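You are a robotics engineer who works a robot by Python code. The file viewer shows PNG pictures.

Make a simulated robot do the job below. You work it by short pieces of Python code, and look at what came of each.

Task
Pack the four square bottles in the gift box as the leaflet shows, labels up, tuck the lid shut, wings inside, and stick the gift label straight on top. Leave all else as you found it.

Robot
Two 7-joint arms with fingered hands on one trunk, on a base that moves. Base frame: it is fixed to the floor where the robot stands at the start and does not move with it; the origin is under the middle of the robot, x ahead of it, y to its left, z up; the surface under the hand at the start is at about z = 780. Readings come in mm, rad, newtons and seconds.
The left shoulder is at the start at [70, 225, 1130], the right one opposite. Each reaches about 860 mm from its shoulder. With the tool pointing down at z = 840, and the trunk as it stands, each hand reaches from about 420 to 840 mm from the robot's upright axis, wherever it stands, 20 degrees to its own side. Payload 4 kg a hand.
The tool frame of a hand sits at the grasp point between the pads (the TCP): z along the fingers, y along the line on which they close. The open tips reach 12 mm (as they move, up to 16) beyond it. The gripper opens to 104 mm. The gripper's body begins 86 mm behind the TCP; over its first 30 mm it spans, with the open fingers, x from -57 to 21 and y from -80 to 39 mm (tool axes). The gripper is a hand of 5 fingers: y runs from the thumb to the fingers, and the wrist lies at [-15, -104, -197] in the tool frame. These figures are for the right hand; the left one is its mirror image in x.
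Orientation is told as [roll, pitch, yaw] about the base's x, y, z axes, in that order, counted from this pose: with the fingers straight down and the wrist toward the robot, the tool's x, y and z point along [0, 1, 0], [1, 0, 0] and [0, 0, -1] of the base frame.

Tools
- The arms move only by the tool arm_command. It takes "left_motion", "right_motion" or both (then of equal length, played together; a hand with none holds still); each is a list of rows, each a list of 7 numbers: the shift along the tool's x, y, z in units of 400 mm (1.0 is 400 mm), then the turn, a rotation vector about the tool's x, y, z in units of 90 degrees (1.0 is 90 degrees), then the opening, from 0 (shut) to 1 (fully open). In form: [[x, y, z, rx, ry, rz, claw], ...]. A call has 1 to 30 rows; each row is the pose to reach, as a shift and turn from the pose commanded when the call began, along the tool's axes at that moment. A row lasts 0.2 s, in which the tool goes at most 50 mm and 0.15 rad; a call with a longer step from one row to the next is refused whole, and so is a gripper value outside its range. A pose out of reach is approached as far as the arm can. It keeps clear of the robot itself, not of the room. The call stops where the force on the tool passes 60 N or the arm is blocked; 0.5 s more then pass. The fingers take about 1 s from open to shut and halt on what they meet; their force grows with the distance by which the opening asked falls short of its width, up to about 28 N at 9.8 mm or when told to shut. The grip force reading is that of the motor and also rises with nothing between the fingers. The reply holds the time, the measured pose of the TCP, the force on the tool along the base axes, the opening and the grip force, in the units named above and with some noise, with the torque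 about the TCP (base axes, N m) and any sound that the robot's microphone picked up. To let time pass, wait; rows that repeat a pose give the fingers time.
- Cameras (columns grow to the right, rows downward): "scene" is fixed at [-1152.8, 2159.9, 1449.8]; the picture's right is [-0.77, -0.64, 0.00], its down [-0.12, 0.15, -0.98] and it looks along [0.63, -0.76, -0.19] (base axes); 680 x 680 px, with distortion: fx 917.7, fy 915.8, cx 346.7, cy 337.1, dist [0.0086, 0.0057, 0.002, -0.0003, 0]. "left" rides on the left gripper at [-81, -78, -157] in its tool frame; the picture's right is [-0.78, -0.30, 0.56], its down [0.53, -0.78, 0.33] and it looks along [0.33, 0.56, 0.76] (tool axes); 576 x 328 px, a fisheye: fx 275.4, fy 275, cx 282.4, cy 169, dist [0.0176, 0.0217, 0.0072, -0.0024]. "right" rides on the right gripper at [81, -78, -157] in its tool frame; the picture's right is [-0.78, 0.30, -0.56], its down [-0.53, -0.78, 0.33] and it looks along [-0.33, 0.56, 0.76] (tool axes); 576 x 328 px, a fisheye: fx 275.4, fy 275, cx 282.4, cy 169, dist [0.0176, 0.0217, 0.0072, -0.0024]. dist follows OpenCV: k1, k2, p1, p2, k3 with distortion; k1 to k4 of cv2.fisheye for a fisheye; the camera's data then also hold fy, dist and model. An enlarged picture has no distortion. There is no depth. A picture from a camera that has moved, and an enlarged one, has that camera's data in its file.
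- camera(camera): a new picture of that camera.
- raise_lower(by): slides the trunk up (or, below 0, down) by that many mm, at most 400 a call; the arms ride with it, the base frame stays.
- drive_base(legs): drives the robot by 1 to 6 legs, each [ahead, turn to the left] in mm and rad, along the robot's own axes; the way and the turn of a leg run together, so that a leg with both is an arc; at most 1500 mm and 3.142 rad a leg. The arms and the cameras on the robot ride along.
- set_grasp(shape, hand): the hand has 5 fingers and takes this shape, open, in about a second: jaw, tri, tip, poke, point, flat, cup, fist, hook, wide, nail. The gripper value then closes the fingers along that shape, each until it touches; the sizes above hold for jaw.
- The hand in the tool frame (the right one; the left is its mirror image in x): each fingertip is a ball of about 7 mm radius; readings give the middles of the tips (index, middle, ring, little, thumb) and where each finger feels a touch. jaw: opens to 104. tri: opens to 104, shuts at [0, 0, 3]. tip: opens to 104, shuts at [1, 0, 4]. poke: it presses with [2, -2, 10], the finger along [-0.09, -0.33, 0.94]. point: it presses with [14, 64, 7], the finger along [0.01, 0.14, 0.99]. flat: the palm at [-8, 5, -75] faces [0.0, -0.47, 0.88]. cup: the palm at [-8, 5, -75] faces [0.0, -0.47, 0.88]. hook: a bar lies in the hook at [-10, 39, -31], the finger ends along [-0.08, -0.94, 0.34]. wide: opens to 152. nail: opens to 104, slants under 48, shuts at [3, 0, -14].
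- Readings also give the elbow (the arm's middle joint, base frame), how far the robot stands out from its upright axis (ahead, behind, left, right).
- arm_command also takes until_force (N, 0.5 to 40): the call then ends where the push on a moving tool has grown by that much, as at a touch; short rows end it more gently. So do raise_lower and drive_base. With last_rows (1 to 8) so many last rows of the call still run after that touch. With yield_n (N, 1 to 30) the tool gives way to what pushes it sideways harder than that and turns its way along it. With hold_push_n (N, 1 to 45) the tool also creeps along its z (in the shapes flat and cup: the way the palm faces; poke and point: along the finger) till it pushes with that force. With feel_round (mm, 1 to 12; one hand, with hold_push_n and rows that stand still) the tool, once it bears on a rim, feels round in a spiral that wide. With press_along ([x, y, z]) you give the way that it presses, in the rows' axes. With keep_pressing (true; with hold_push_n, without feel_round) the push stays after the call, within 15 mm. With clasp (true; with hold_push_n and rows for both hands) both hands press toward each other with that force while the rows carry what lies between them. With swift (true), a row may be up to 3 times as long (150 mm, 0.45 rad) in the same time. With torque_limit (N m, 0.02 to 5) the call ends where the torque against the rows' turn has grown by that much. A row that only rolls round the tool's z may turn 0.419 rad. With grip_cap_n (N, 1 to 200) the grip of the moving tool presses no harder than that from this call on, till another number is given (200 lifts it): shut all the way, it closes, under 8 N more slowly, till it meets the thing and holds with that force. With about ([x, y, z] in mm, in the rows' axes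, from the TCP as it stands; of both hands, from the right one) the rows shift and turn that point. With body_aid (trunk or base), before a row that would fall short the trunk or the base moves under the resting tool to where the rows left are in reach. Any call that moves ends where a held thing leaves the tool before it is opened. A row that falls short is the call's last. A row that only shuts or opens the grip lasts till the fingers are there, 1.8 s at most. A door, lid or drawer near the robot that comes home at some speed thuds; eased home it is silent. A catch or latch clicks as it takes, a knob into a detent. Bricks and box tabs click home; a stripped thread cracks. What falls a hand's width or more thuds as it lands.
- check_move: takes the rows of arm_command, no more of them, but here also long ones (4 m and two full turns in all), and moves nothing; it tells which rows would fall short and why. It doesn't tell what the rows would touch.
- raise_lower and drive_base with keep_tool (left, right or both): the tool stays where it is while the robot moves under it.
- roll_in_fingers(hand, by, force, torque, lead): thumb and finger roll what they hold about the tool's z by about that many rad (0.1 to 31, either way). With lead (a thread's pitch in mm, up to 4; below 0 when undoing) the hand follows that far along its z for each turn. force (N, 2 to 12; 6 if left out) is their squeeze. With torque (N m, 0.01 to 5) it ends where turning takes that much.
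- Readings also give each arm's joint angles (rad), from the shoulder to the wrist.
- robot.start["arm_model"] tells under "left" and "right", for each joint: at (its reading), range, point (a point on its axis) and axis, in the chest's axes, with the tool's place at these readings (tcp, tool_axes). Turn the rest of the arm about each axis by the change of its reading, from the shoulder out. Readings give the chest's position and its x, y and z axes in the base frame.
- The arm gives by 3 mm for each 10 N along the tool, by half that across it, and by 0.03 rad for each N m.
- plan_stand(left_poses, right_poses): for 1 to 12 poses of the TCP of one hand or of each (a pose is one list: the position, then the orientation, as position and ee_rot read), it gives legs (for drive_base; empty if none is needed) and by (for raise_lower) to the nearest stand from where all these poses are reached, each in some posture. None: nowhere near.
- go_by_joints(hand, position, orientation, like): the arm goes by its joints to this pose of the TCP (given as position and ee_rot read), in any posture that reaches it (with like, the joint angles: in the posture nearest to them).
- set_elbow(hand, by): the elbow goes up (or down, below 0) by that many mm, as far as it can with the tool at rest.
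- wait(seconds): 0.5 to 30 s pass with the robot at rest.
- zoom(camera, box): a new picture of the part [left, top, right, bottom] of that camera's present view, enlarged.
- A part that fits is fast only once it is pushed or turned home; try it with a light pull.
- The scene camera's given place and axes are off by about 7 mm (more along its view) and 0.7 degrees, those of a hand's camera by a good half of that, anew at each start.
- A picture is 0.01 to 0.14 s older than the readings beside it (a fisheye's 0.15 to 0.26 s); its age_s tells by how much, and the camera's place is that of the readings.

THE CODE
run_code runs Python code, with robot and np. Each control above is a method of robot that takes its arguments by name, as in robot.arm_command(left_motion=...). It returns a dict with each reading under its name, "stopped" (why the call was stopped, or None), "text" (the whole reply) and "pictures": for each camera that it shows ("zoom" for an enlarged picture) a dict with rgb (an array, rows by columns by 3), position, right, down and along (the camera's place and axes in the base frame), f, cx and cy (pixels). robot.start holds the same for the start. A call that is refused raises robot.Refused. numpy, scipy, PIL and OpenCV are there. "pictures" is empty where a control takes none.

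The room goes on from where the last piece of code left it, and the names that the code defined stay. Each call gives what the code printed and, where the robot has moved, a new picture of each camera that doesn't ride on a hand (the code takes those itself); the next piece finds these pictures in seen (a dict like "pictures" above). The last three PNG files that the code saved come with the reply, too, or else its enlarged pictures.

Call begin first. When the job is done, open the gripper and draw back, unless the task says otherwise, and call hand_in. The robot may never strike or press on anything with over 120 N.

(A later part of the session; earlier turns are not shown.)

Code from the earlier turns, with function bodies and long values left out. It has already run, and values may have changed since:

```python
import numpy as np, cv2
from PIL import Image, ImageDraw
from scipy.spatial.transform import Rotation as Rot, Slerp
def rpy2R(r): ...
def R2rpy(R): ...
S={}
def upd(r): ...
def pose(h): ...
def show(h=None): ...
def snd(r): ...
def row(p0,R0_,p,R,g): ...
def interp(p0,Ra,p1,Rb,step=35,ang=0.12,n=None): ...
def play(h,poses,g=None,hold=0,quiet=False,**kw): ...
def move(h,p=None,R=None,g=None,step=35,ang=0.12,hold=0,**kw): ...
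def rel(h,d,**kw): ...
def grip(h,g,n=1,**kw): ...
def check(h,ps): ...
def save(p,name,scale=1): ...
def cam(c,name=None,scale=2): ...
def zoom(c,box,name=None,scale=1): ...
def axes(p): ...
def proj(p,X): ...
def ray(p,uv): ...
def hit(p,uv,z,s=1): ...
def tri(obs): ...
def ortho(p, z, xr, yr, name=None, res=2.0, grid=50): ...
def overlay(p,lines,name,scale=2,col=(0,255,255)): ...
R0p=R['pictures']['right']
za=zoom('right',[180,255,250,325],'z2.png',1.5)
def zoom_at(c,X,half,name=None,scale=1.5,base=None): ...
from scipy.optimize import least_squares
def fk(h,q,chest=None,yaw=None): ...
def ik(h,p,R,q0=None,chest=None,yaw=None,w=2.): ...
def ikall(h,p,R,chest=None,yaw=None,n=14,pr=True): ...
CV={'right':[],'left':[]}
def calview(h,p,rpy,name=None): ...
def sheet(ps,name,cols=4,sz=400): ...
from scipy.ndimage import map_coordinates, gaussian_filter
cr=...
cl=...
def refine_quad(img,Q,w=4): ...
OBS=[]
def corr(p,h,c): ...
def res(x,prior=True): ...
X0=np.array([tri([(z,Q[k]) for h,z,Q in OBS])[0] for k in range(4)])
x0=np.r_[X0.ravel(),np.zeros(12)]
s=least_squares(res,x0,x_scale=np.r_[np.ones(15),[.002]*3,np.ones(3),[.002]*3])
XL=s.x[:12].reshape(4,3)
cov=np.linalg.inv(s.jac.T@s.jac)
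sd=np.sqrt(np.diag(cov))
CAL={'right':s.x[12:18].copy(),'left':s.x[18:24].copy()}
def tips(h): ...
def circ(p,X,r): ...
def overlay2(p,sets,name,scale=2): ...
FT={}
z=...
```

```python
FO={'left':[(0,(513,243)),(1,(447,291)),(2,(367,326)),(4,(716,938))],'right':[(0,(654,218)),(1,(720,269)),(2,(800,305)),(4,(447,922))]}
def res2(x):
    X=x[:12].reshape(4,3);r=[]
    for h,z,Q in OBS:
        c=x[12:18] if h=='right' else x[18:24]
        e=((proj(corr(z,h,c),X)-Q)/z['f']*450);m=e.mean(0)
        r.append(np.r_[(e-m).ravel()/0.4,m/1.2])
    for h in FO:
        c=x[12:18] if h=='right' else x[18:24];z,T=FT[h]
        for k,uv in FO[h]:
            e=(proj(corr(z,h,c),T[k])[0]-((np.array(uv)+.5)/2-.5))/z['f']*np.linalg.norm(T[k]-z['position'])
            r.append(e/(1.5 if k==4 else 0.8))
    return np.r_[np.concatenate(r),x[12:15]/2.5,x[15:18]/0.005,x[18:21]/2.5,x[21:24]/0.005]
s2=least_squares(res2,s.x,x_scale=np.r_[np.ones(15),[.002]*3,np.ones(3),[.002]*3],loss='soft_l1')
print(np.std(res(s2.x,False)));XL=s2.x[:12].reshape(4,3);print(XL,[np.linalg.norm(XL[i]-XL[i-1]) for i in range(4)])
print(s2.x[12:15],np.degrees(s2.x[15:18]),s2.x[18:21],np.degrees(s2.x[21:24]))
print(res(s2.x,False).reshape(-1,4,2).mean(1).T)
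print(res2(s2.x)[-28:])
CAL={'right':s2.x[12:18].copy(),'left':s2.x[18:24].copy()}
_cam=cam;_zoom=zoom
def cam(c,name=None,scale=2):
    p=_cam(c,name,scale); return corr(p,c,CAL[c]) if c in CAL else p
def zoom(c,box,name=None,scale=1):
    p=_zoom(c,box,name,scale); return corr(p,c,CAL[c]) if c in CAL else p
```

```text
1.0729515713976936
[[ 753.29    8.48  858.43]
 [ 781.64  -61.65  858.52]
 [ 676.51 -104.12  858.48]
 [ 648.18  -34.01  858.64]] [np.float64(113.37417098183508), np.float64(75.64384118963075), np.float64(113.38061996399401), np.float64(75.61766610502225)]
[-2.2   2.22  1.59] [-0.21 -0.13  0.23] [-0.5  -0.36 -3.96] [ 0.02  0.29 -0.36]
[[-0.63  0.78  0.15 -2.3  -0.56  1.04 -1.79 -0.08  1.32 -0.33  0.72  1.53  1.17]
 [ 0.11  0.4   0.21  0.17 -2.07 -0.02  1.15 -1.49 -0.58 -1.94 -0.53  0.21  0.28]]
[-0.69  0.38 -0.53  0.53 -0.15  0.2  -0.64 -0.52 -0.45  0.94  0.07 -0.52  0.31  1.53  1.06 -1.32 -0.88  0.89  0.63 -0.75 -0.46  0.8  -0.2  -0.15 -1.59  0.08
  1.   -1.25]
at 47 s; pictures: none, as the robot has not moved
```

```python
move('left',[560,330,1200],[0,0,0],quiet=True)
AMB=np.array([712,-292,850.]);RED=np.array([443,-241,850.]);BLK=np.array([493,-378,850.]);TRAY=np.array([525,-27,790.])
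V={}
def view(h,p,rpy,targets,tag):
    if p is not None: move(h,p,rpy,quiet=True,hold=1)
    upd(robot.wait(seconds=0.5))
    b=cam(h);V[tag]=b
    for nm,X,half in targets:
        V[tag+nm]=zoom_at(h,X,half,base=b)
    show(h)
view('right',[600,-380,1100],[0,0,0],[('a',AMB,45),('b',BLK,50)],'v1')
view('right',[520,-400,1080],[0,0,0],[('a',AMB,45),('b',BLK,55),('r',RED,55)],'v2')
view('right',[430,-330,1080],[0,0,0],[('b',BLK,55),('r',RED,55)],'v3')
view('right',[450,-130,1080],[0,0,0.115],[('t',TRAY,110)],'v4')
view('right',[470,-20,1080],[0,0,np.pi/2+0.115],[('t',TRAY,120)],'v5')
sheet([V[k] for k in('v1a','v1b','v2a','v2b','v2r','v3b','v3r')],'s.png')
save(V['v4t'],'a.png',2);save(V['v5t'],'b.png',2)
```

```text
right p [598.6, -380.1, 1100.7] rpy [-0.002, -0.001, 0.004] F [0.4, -0.4, -0.6] T [0.0, 0.0, 0.0] gap 103.6 gf 0.0 stop None
right p [521.1, -400.6, 1081.0] rpy [-0.001, -0.002, -0.006] F [0.4, 0.8, 0.1] T [0.02, 0.03, 0.03] gap 103.6 gf 0.0 stop None
right p [430.1, -331.5, 1081.4] rpy [0.004, 0.003, 0.001] F [0.0, 0.2, -0.4] T [-0.02, 0.01, 0.05] gap 103.6 gf 0.0 stop None
right p [449.7, -127.6, 1076.4] rpy [-0.009, 0.002, 0.114] F [-0.3, 0.0, -0.6] T [0.01, -0.02, 0.0] gap 103.6 gf 0.1 stop None
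right p [471.4, -21.8, 1080.1] rpy [-0.002, -0.004, 1.688] F [1.0, 1.1, -0.6] T [-0.01, -0.01, 0.01] gap 103.6 gf 0.1 stop None
at 61 s; pictures: scene, s.png, a.png, b.png
```

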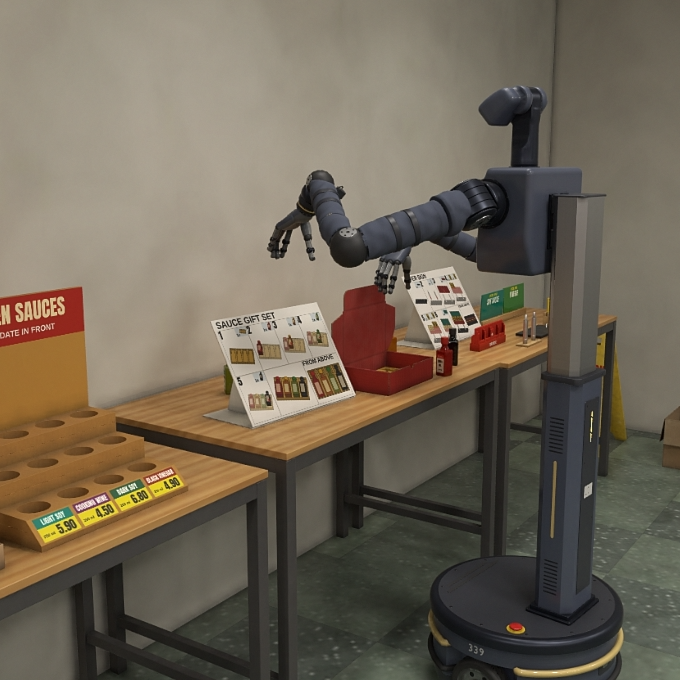

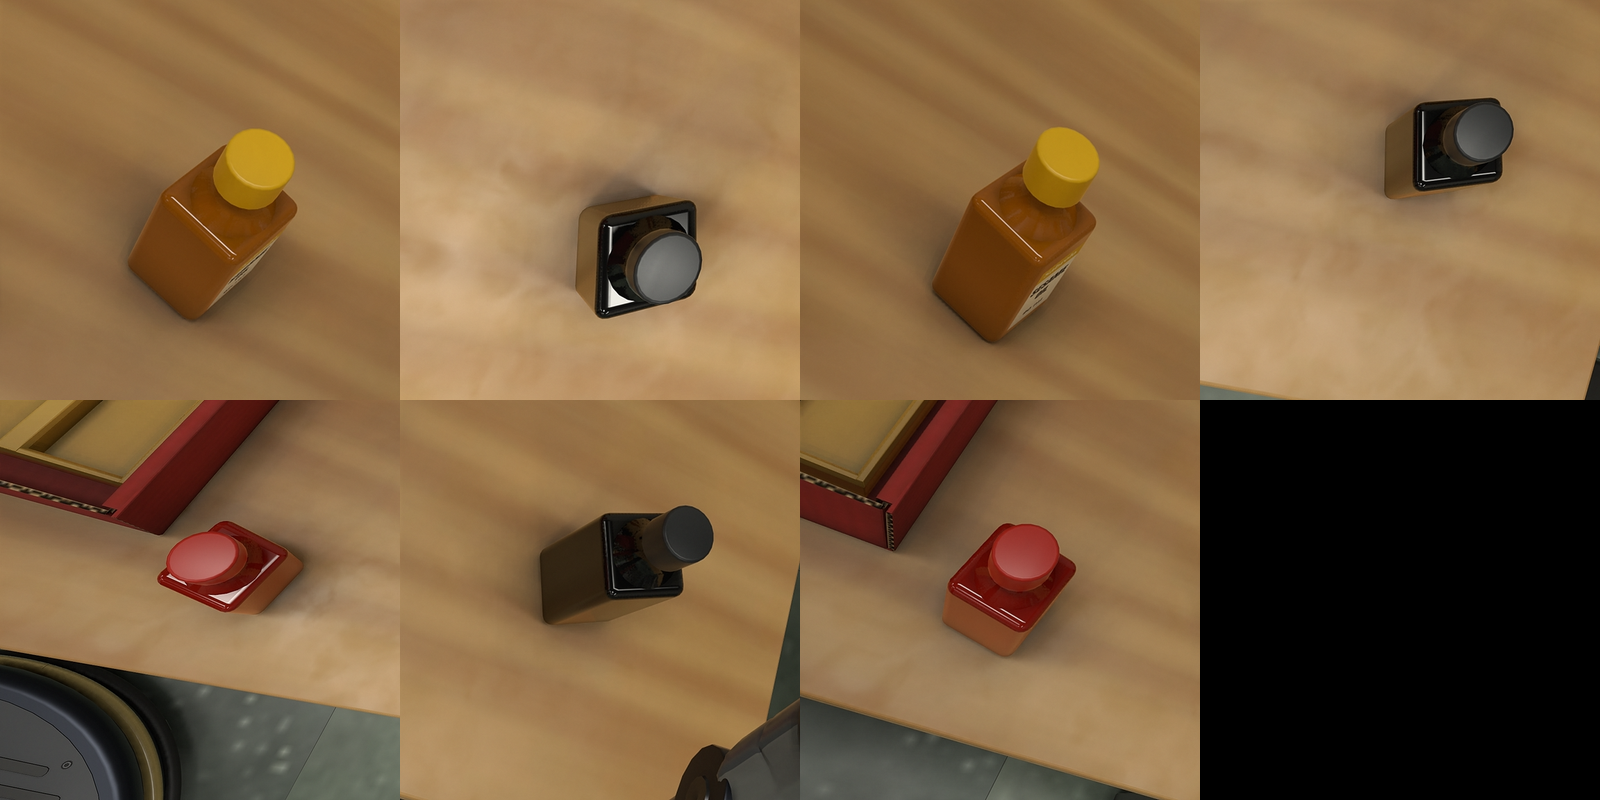

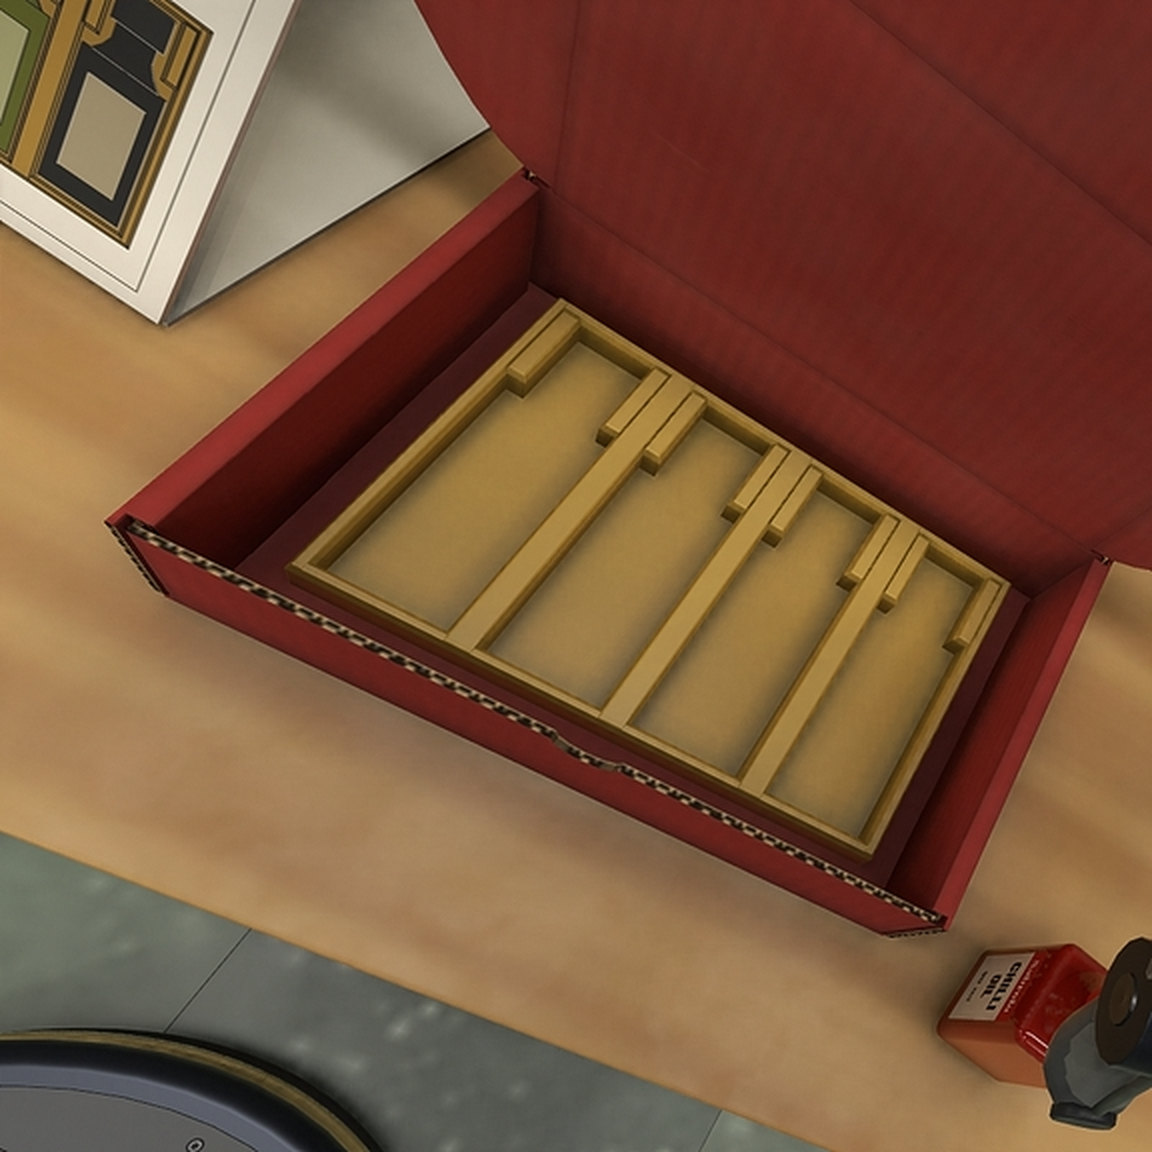

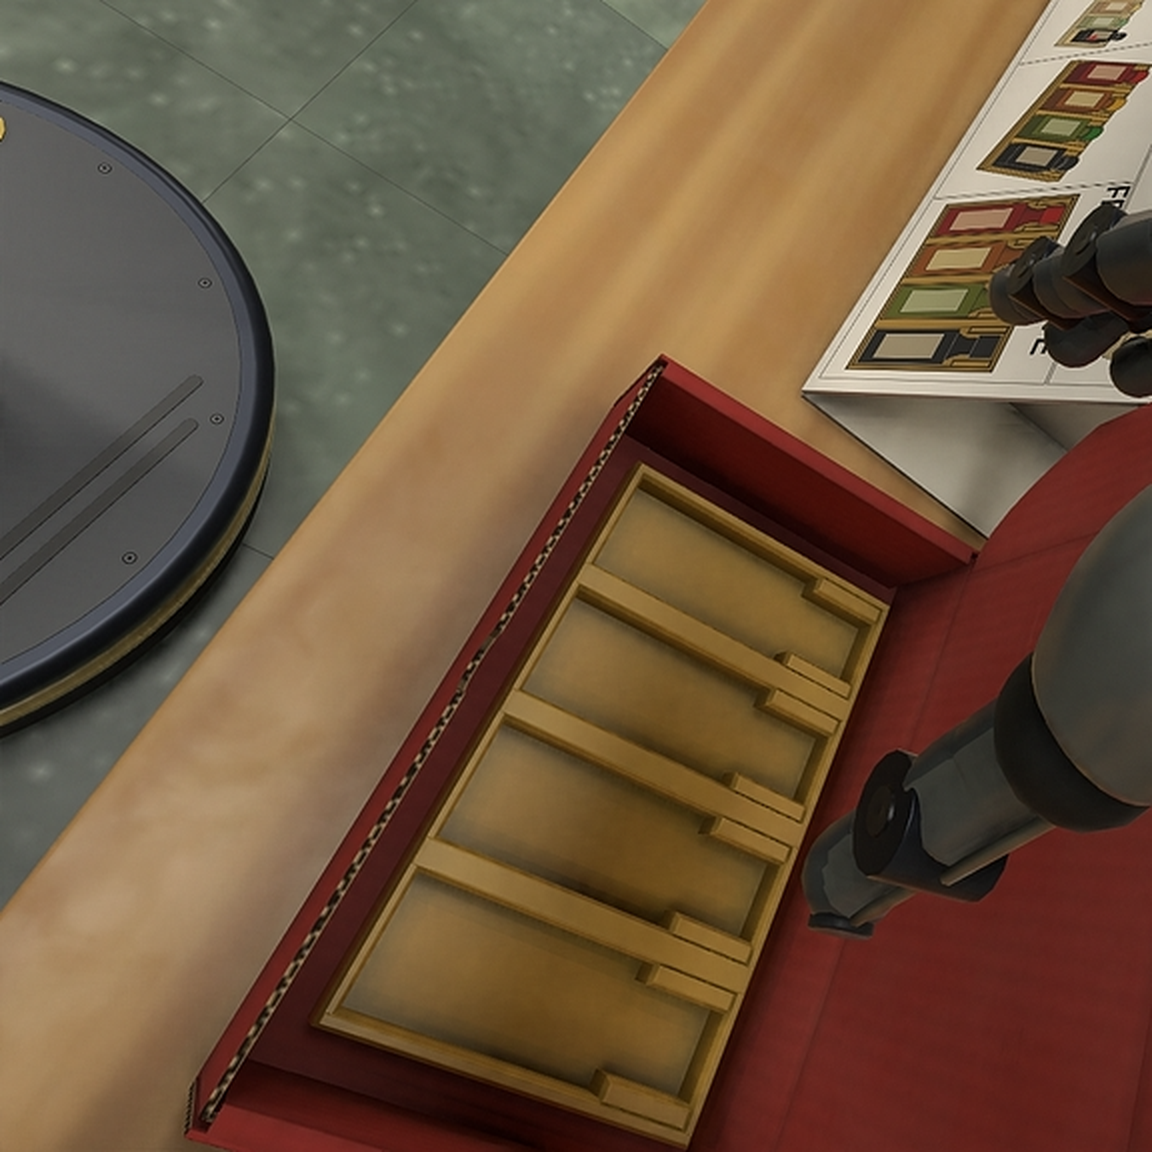

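```python
a,b=V['v4t'],V['v5t']
pp={'trayFL':((288,568),(641,462)),'trayBL':((562,299),(889,606)),'trayFR':((874,855),(313,1022)),'trayBR':((1011,584),(688,1148)),
'boxFL':((107,521),(662,354)),'boxFR':((948,928),(186,1136)),'boxBL':((521,170),(977,552)),'floorBL':((531,283),(893,587)),
'div1FL':((447,633),(590,565)),'div1FR':((474,648),(580,583)),'div3FL':((741,780),(424,841)),'div3FR':((764,792),(414,866)),
'leafBR':((161,323),(803,392)),'slot1floorBL':((581,340),(858,626)),'boxFLbot':((167,597),(614,404))}
PT={}
for k,(u,v) in pp.items():
    PT[k],e=tri([(a,u,2),(b,v,2)]);print(k,PT[k],e)
def sh(i,uv): return (np.array(uv)-[(i%4)*400,(i//4)*400]+.5)*576/400-.5
print('amber cap',tri([(V['v1a'],sh(0,(260,160))),(V['v2a'],sh(2,(1068,155))),(corr(za,'right',CAL['right']),(610,392),1.5)]))
print('black cap',tri([(V['v1b'],sh(1,(668,268))),(V['v2b'],sh(3,(1484,132))),(V['v3b'],sh(5,(688,533)))]))
print('red cap',tri([(V['v2r'],sh(4,(202,558))),(V['v3r'],sh(6,(1027,551))),(corr(R0p,'right',CAL['right']),(441,583),2)]))
```

```text
trayFL [440.28  72.4  793.49] [0.36 0.36]
trayBL [578.03  85.36 797.66] [0.21 0.21]
trayFR [ 461.53 -146.74  807.15] [0.87 0.87]
trayBR [ 605.35 -134.11  790.76] [0.09 0.09]
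boxFL [416.35  95.62 843.99] [0.19 0.19]
boxFR [ 444.66 -175.09  849.27] [0.51 0.51]
boxBL [589.08 115.32 839.8 ] [0.24 0.24]
floorBL [580.78 100.75 785.69] [0.78 0.78]
div1FL [449.79  23.81 790.03] [0.49 0.49]
div1FR [449.7   13.41 795.67] [0.04 0.04]
div3FL [459.95 -89.6  794.67] [1.95 1.95]
div3FR [460.57 -98.29 799.64] [0.87 0.87]
leafBR [489.57 167.02 770.44] [0.04 0.04]
slot1floorBL [570.61  70.16 792.59] [0.59 0.59]
boxFLbot [415.41  89.77 787.6 ] [0.49 0.49]
amber cap (array([ 710.1 , -295.63,  904.85]), array([0.04, 0.73, 0.75]))
black cap (array([ 509.25, -381.03,  903.43]), array([0.32, 0.6 , 0.3 ]))
red cap (array([ 442.58, -232.2 ,  901.12]), array([0.58, 0.54, 0.46]))
at 61 s; pictures: none, as the robot has not moved
```

```python
view('right',[470,-230,1020],[0.0,0,0.115],[('t',TRAY,110)],'v6')
view('right',[400,-80,1000],[0,0,0.115],[('t',TRAY,125)],'v7')
save(V['v6t'],'a.png',2);save(V['v7t'],'b.png',2)
move('right',[450,-60,1100],[0,0,np.pi/2],g=38/104,hold=3)
print(S['right_fingertips'])
zs=zoom_at('scene',pose('right')[0]+[0,0,40],57,'c.png',1.5)
```

```text
right p [468.9, -229.4, 1021.2] rpy [0.001, -0.004, 0.115] F [0.1, 0.4, -0.2] T [0.02, 0.07, -0.01] gap 103.6 gf 0.1 stop None
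right p [397.4, -79.4, 997.7] rpy [-0.004, 0.003, 0.114] F [0.3, -0.4, -0.2] T [0.04, 0.01, 0.01] gap 103.6 gf 0.0 stop None
right p [451.9, -60.4, 1101.7] rpy [-0.001, 0.0, 1.57] F [-0.1, 0.5, -0.4] T [0.0, 0.0, -0.02] gap 38.6 gf 0.1 stop None
[[5.8, 24.8, 3.7], [-11.1, 26.3, 3.9], [-26.6, 26.6, -0.9], [-43.2, 28.8, -11.7], [0.7, -26.5, 2.4]]
at 70 s; pictures: scene, a.png, b.png, c.png
```

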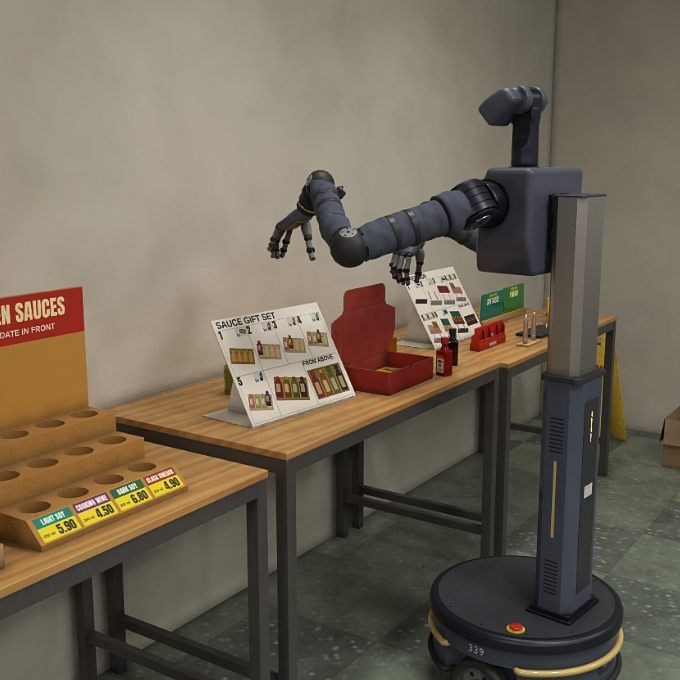

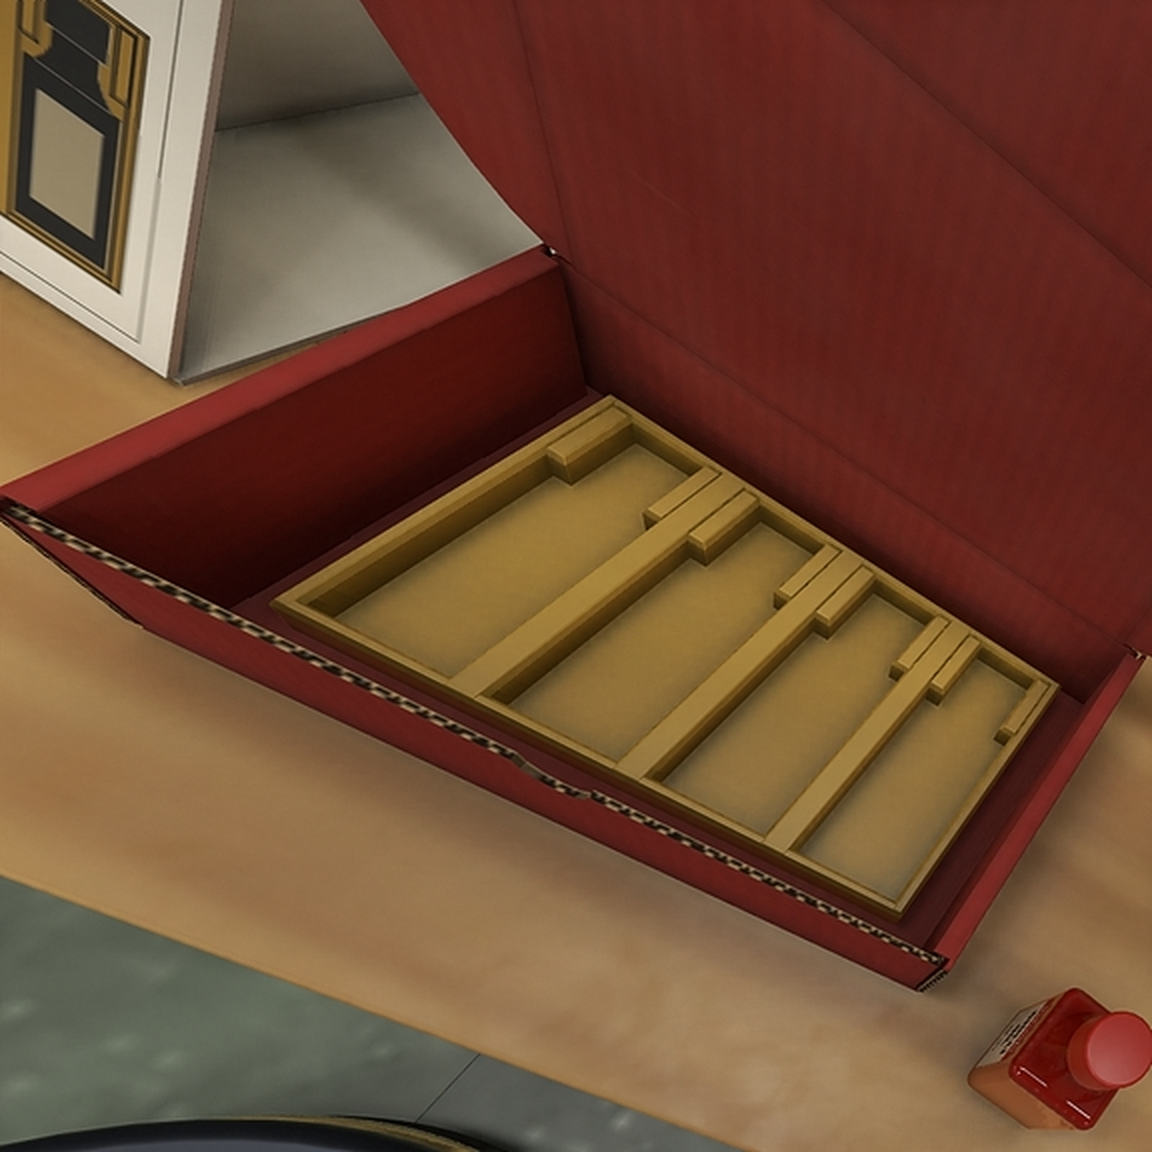

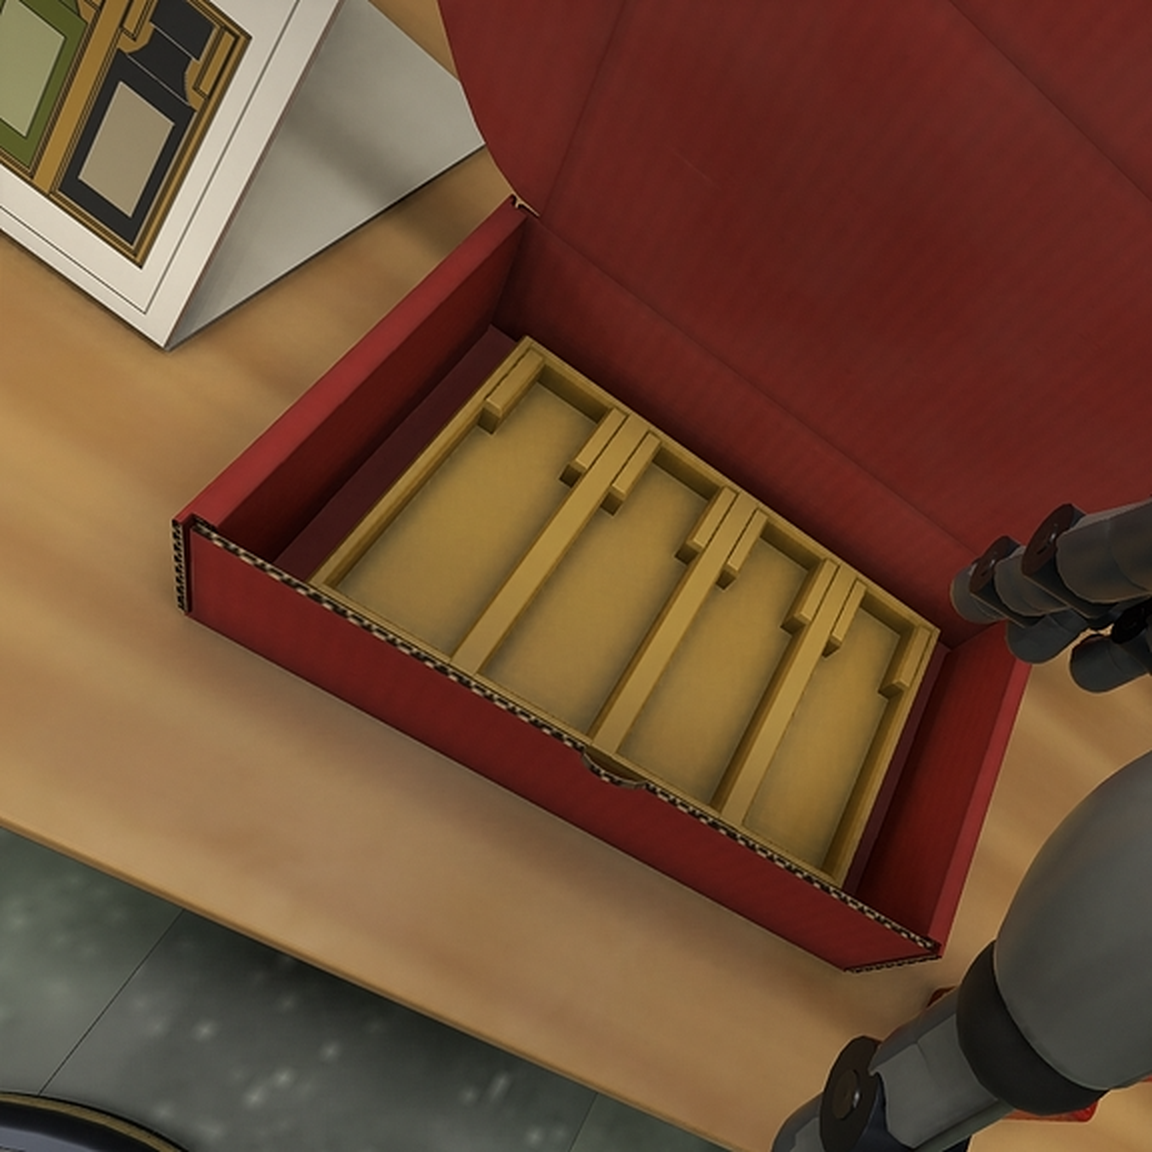

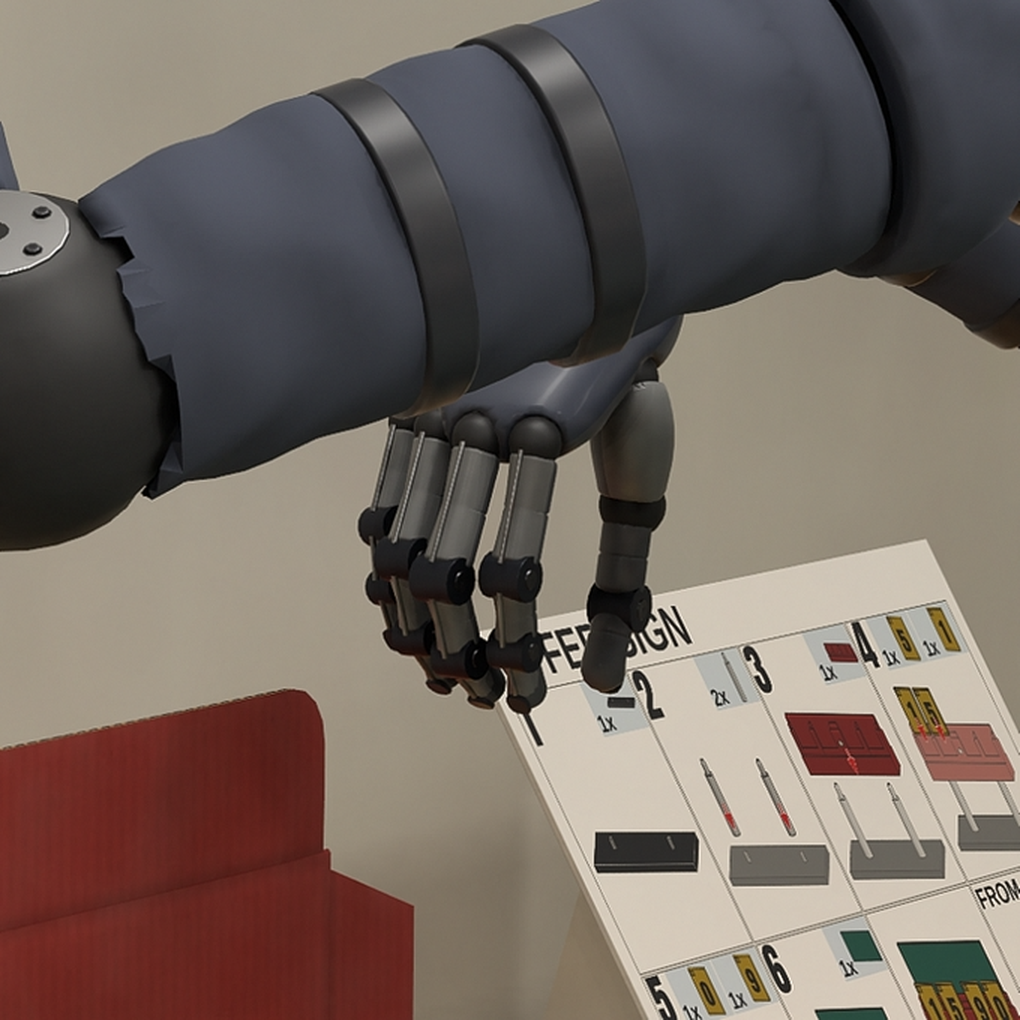

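```python
c,d=V['v6t'],V['v7t']
pp={'trayFL':((288,568),(641,462),(271,604),None),'trayBL':((562,299),(889,606),(610,394),(527,336)),'trayFR':((874,855),(313,1022),(902,915),None),'trayBR':((1011,584),(688,1148),(1060,685),(940,630)),
'boxFL':((107,521),(662,354),None,(173,520)),'boxFR':((948,928),(186,1136),(950,973),(943,955)),'boxBL':((521,170),(977,552),(545,243),(510,195)),'boxBR':((1112,562),None,(1146,657),None),'floorBL':((531,283),(893,587),(586,385),(492,324)),
'div1FL':((447,633),(590,565),(450,681),(452,660)),'div1FR':((474,648),(580,583),(476,695),(477,674)),'div3FL':((741,780),(424,841),(765,840),None),'div3FR':((764,792),(414,866),(788,851),None),
'leafBR':((161,323),(803,392),(166,376),(164,347)),'slot1floorBL':((581,340),(858,626),(635,442),(539,382)),'boxFLbot':((167,597),(614,404),(143,628),(189,615)),'boxFRbot':((887,936),None,(920,990),(848,970))}
for k,uv in pp.items():
    PT[k],e=tri([(q,u,2) for q,u in zip((a,b,c,d),uv) if u]);print(k,PT[k],e)
for k1,k2 in (('trayFR','trayFL'),('trayBR','trayBL'),('boxFR','boxFL'),('boxBR','boxBL'),('trayFL','trayBL'),('trayFR','trayBR'),('boxFL','boxBL'),('boxFR','boxBR')):
    dd=PT[k2]-PT[k1];print(k1,k2,np.linalg.norm(dd[:2]).round(1),np.degrees(np.arctan2(dd[1],dd[0])).round(2))
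move('right',[420,-110,980],[0,0,0.62],hold=1)
zs=zoom_at('scene',pose('right')[0]+[0,0,50],45,'c.png',1.5)
p,Rr=pose('right');T=tips('right')
# grid in the tool's y-z plane
ls=[[p+Rr@np.array([0,y,zz]) for zz in(-120,20)] for y in range(-60,61,20)]+[[p+Rr@np.array([0,y,zz]) for y in(-60,60)] for zz in range(-120,21,20)]
overlay2(zs,[(zs,ls,(0,255,255)),(zs,[circ(zs,t,7) for t in T],(255,255,0))],'d.png',1.5);
```

```text
trayFL [439.22  70.3  799.95] [0.4  0.81 0.48]
trayBL [575.22  82.95 804.03] [0.52 0.55 0.52 0.33]
trayFR [ 462.38 -147.51  803.07] [0.91 0.96 0.33]
trayBR [ 600.   -132.74  801.4 ] [0.72 0.86 0.39 0.13]
boxFL [415.9   92.94 849.58] [0.63 0.37 0.3 ]
boxFR [ 444.45 -175.05  850.81] [0.77 0.4  0.93 0.74]
boxBL [584.24 110.25 850.43] [1.25 1.07 1.41 0.09]
boxBR [ 614.75 -156.74  848.53] [0.53 0.53]
floorBL [578.26  98.4  791.37] [0.9  0.88 0.6  0.59]
div1FL [447.54  20.52 802.91] [1.26 0.95 0.43 0.65]
div1FR [447.85  11.15 805.21] [0.75 0.86 0.54 0.59]
div3FL [458.64 -89.28 802.14] [1.83 2.23 0.44]
div3FR [459.97 -98.09 802.46] [0.88 0.93 0.24]
leafBR [485.54 158.73 786.28] [0.75 1.42 0.89 0.49]
slot1floorBL [571.47  70.57 790.2 ] [0.94 0.46 0.16 0.68]
boxFLbot [415.5   89.35 787.07] [0.52 0.94 0.45 0.73]
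boxFRbot [ 444.42 -173.64  784.92] [0.48 0.22 0.29]
trayFR trayFL 219.0 96.07
trayBR trayBL 217.1 96.55
boxFR boxFL 269.5 96.08
boxBR boxBL 268.7 96.52
trayFL trayBL 136.6 5.32
trayFR trayBR 138.4 6.13
boxFL boxBL 169.2 5.87
boxFR boxBR 171.3 6.14
right p [419.9, -111.5, 979.9] rpy [0.004, -0.006, 0.618] F [0.7, -0.5, 0.2] T [0.01, -0.01, 0.04] gap 38.6 gf 0.2 stop None
at 72 s; pictures: scene, c.png, d.png
```

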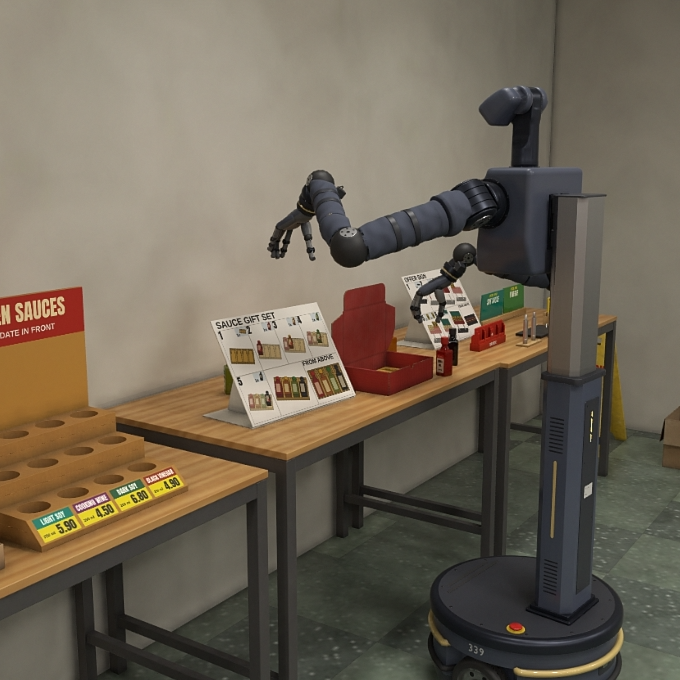

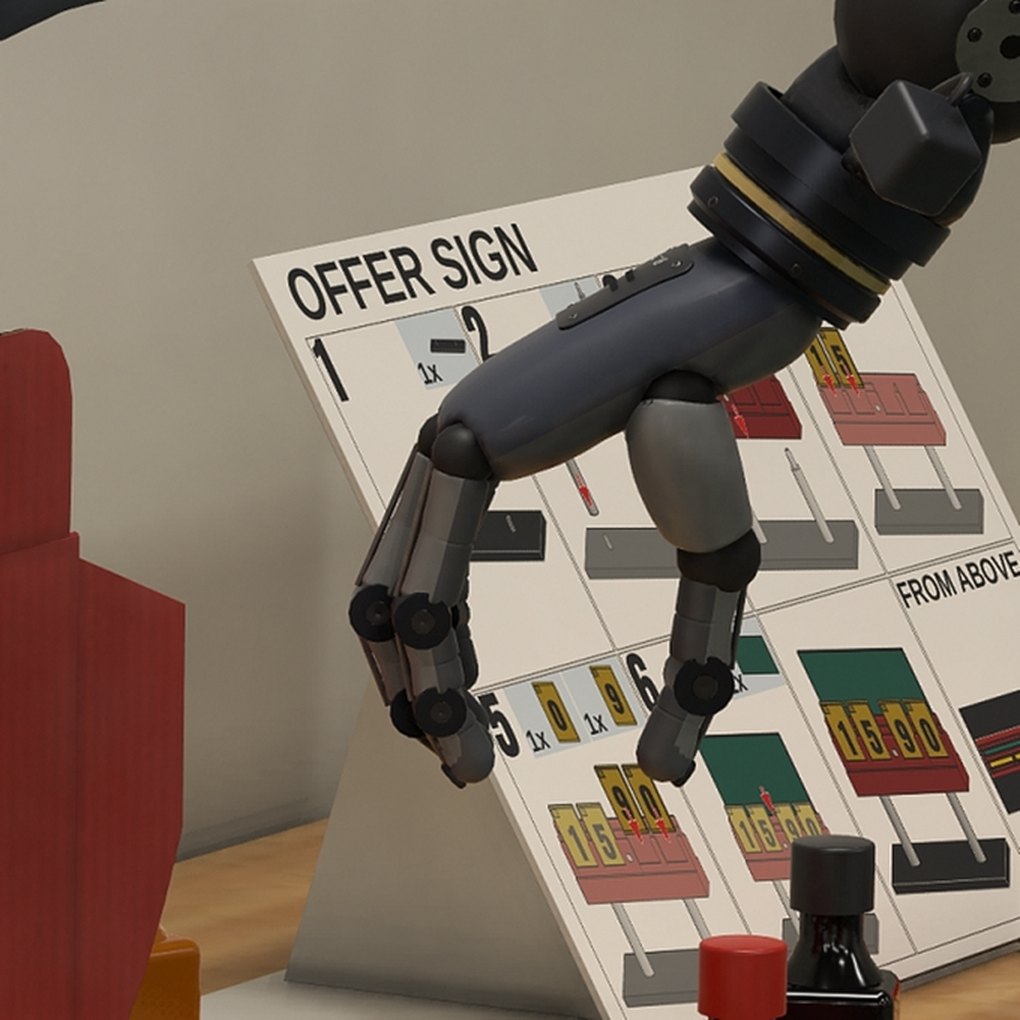

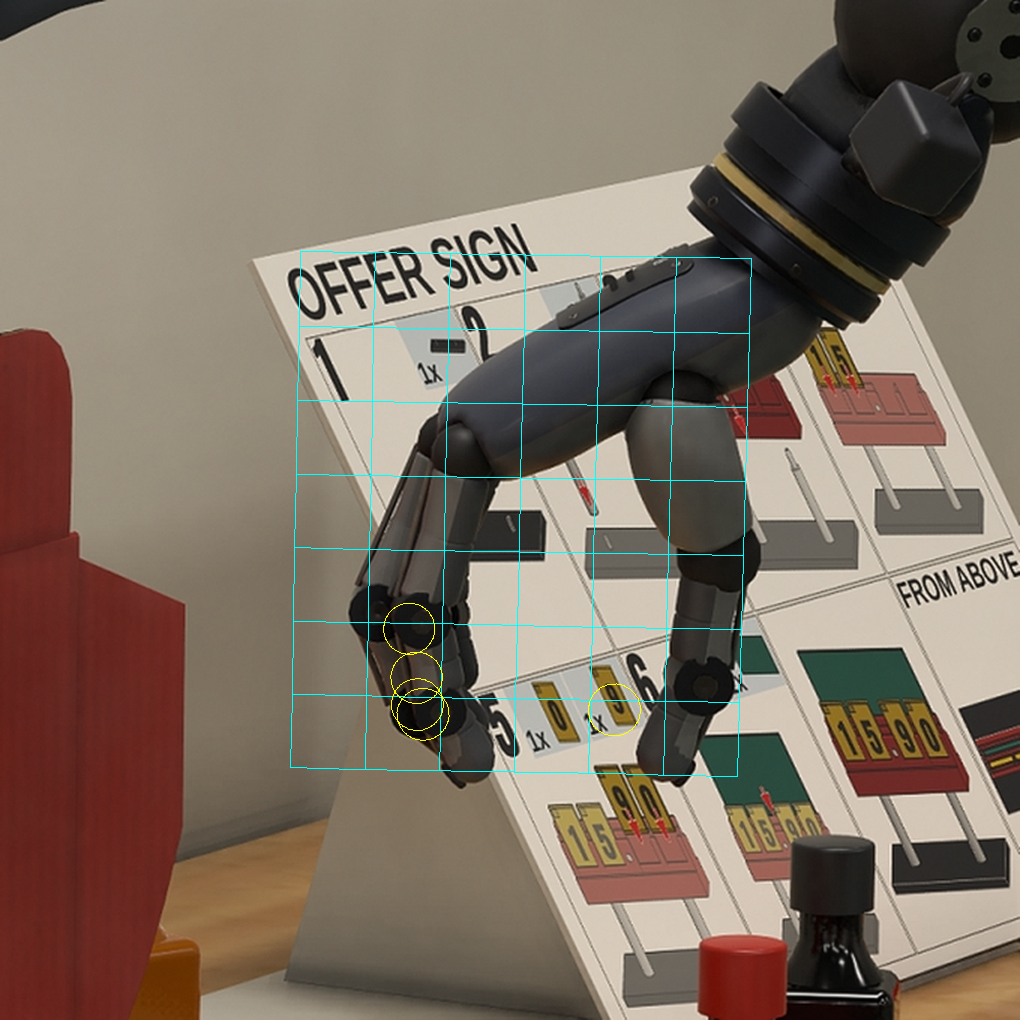

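```python
TH=np.radians(6.15)
U=np.array([np.cos(TH),np.sin(TH),0]);Vv=np.array([-np.sin(TH),np.cos(TH),0]);Z=np.array([0,0,1.])
BC=np.mean([PT[k] for k in('boxFL','boxFR','boxBL','boxBR')],0);BC[2]=0;print(BC)
def B(u,v,z): return BC+u*U+v*Vv+z*Z
def Bi(X): return np.array([(X-BC)@U,(X-BC)@Vv,X[2]])
for k in PT: print(k,Bi(PT[k]))
def ortho_f(p,O,ex,ey,xr,yr,name=None,res=4.,grid=10):
    xs=np.arange(xr[1],xr[0],-1/res);ys=np.arange(yr[1],yr[0],-1/res)
    Xg,Yg=np.meshgrid(xs,ys,indexing='ij');P=O+Xg.ravel()[:,None]*ex+Yg.ravel()[:,None]*ey
    uv=proj(p,P).astype(np.float32).reshape(len(xs),len(ys),2)
    im=Image.fromarray(cv2.remap(p['rgb'],uv[...,0],uv[...,1],cv2.INTER_CUBIC));d=ImageDraw.Draw(im,'RGBA')
    if grid:
        for x in range(int(np.ceil(xr[0]/grid))*grid,int(xr[1]),grid):
            v=(xr[1]-x)*res;d.line([(0,v),(im.width,v)],fill=(0,255,255,90 if x%50==0 else 35));d.text((2,v),str(x),fill=(0,255,255,255))
        for y in range(int(np.ceil(yr[0]/grid))*grid,int(yr[1]),grid):
            u=(yr[1]-y)*res;d.line([(u,0),(u,im.height)],fill=(0,255,255,90 if y%50==0 else 35));d.text((u+2,2),str(y),fill=(0,255,255,255))
    if name: im.save(name)
    return np.array(im)
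ortho_f(V['v4t'],B(0,0,802.5),U,Vv,(-100,100),(-150,150),'a.png',res=5);
ortho_f(V['v4t'],B(0,0,850),U,Vv,(-100,100),(-150,150),'b.png',res=5);
def ortho_b(p,c,z,half=35,res=6): return ortho_f(p,np.array([c[0],c[1],z]),np.array([1.,0,0]),np.array([0,1.,0]),(-half,half),(-half,half),res=res)
sheet([ortho_b(V['v3r'],(442.6,-232.2),868),ortho_b(V['v2r'],(442.6,-232.2),868),ortho_b(V['v1b'],(509.2,-381),868),ortho_b(V['v3b'],(509.2,-381),868),ortho_b(V['v1a'],(710.1,-295.6),868),ortho_b(V['v2a'],(710.1,-295.6),868),ortho_b(V['v3r'],(442.6,-232.2),782),ortho_b(V['v3b'],(509.2,-381),782)],'s.png',sz=420)
```

```text
[514.83 -32.15   0.  ]
trayFL [-64.2  109.96 799.95]
trayBL [ 72.38 107.97 804.03]
trayFR [ -64.51 -109.07  803.07]
trayBR [  73.91 -109.13  801.4 ]
boxFL [-84.97 134.97 849.58]
boxFR [ -85.29 -134.54  850.81]
boxBL [ 84.26 134.14 850.43]
floorBL [ 77.04 123.   791.37]
div1FL [-61.26  59.57 802.91]
div1FR [-61.96  50.23 805.21]
div3FL [-61.99 -50.78 802.14]
div3FR [-61.61 -59.69 802.46]
leafBR [ -8.68 192.92 786.28]
slot1floorBL [ 67.32  96.06 790.2 ]
boxFLbot [-85.74 131.44 787.07]
boxBR [  85.99 -134.58  848.53]
boxFRbot [ -85.17 -133.14  784.92]
at 72 s; pictures: a.png, b.png, s.png
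```

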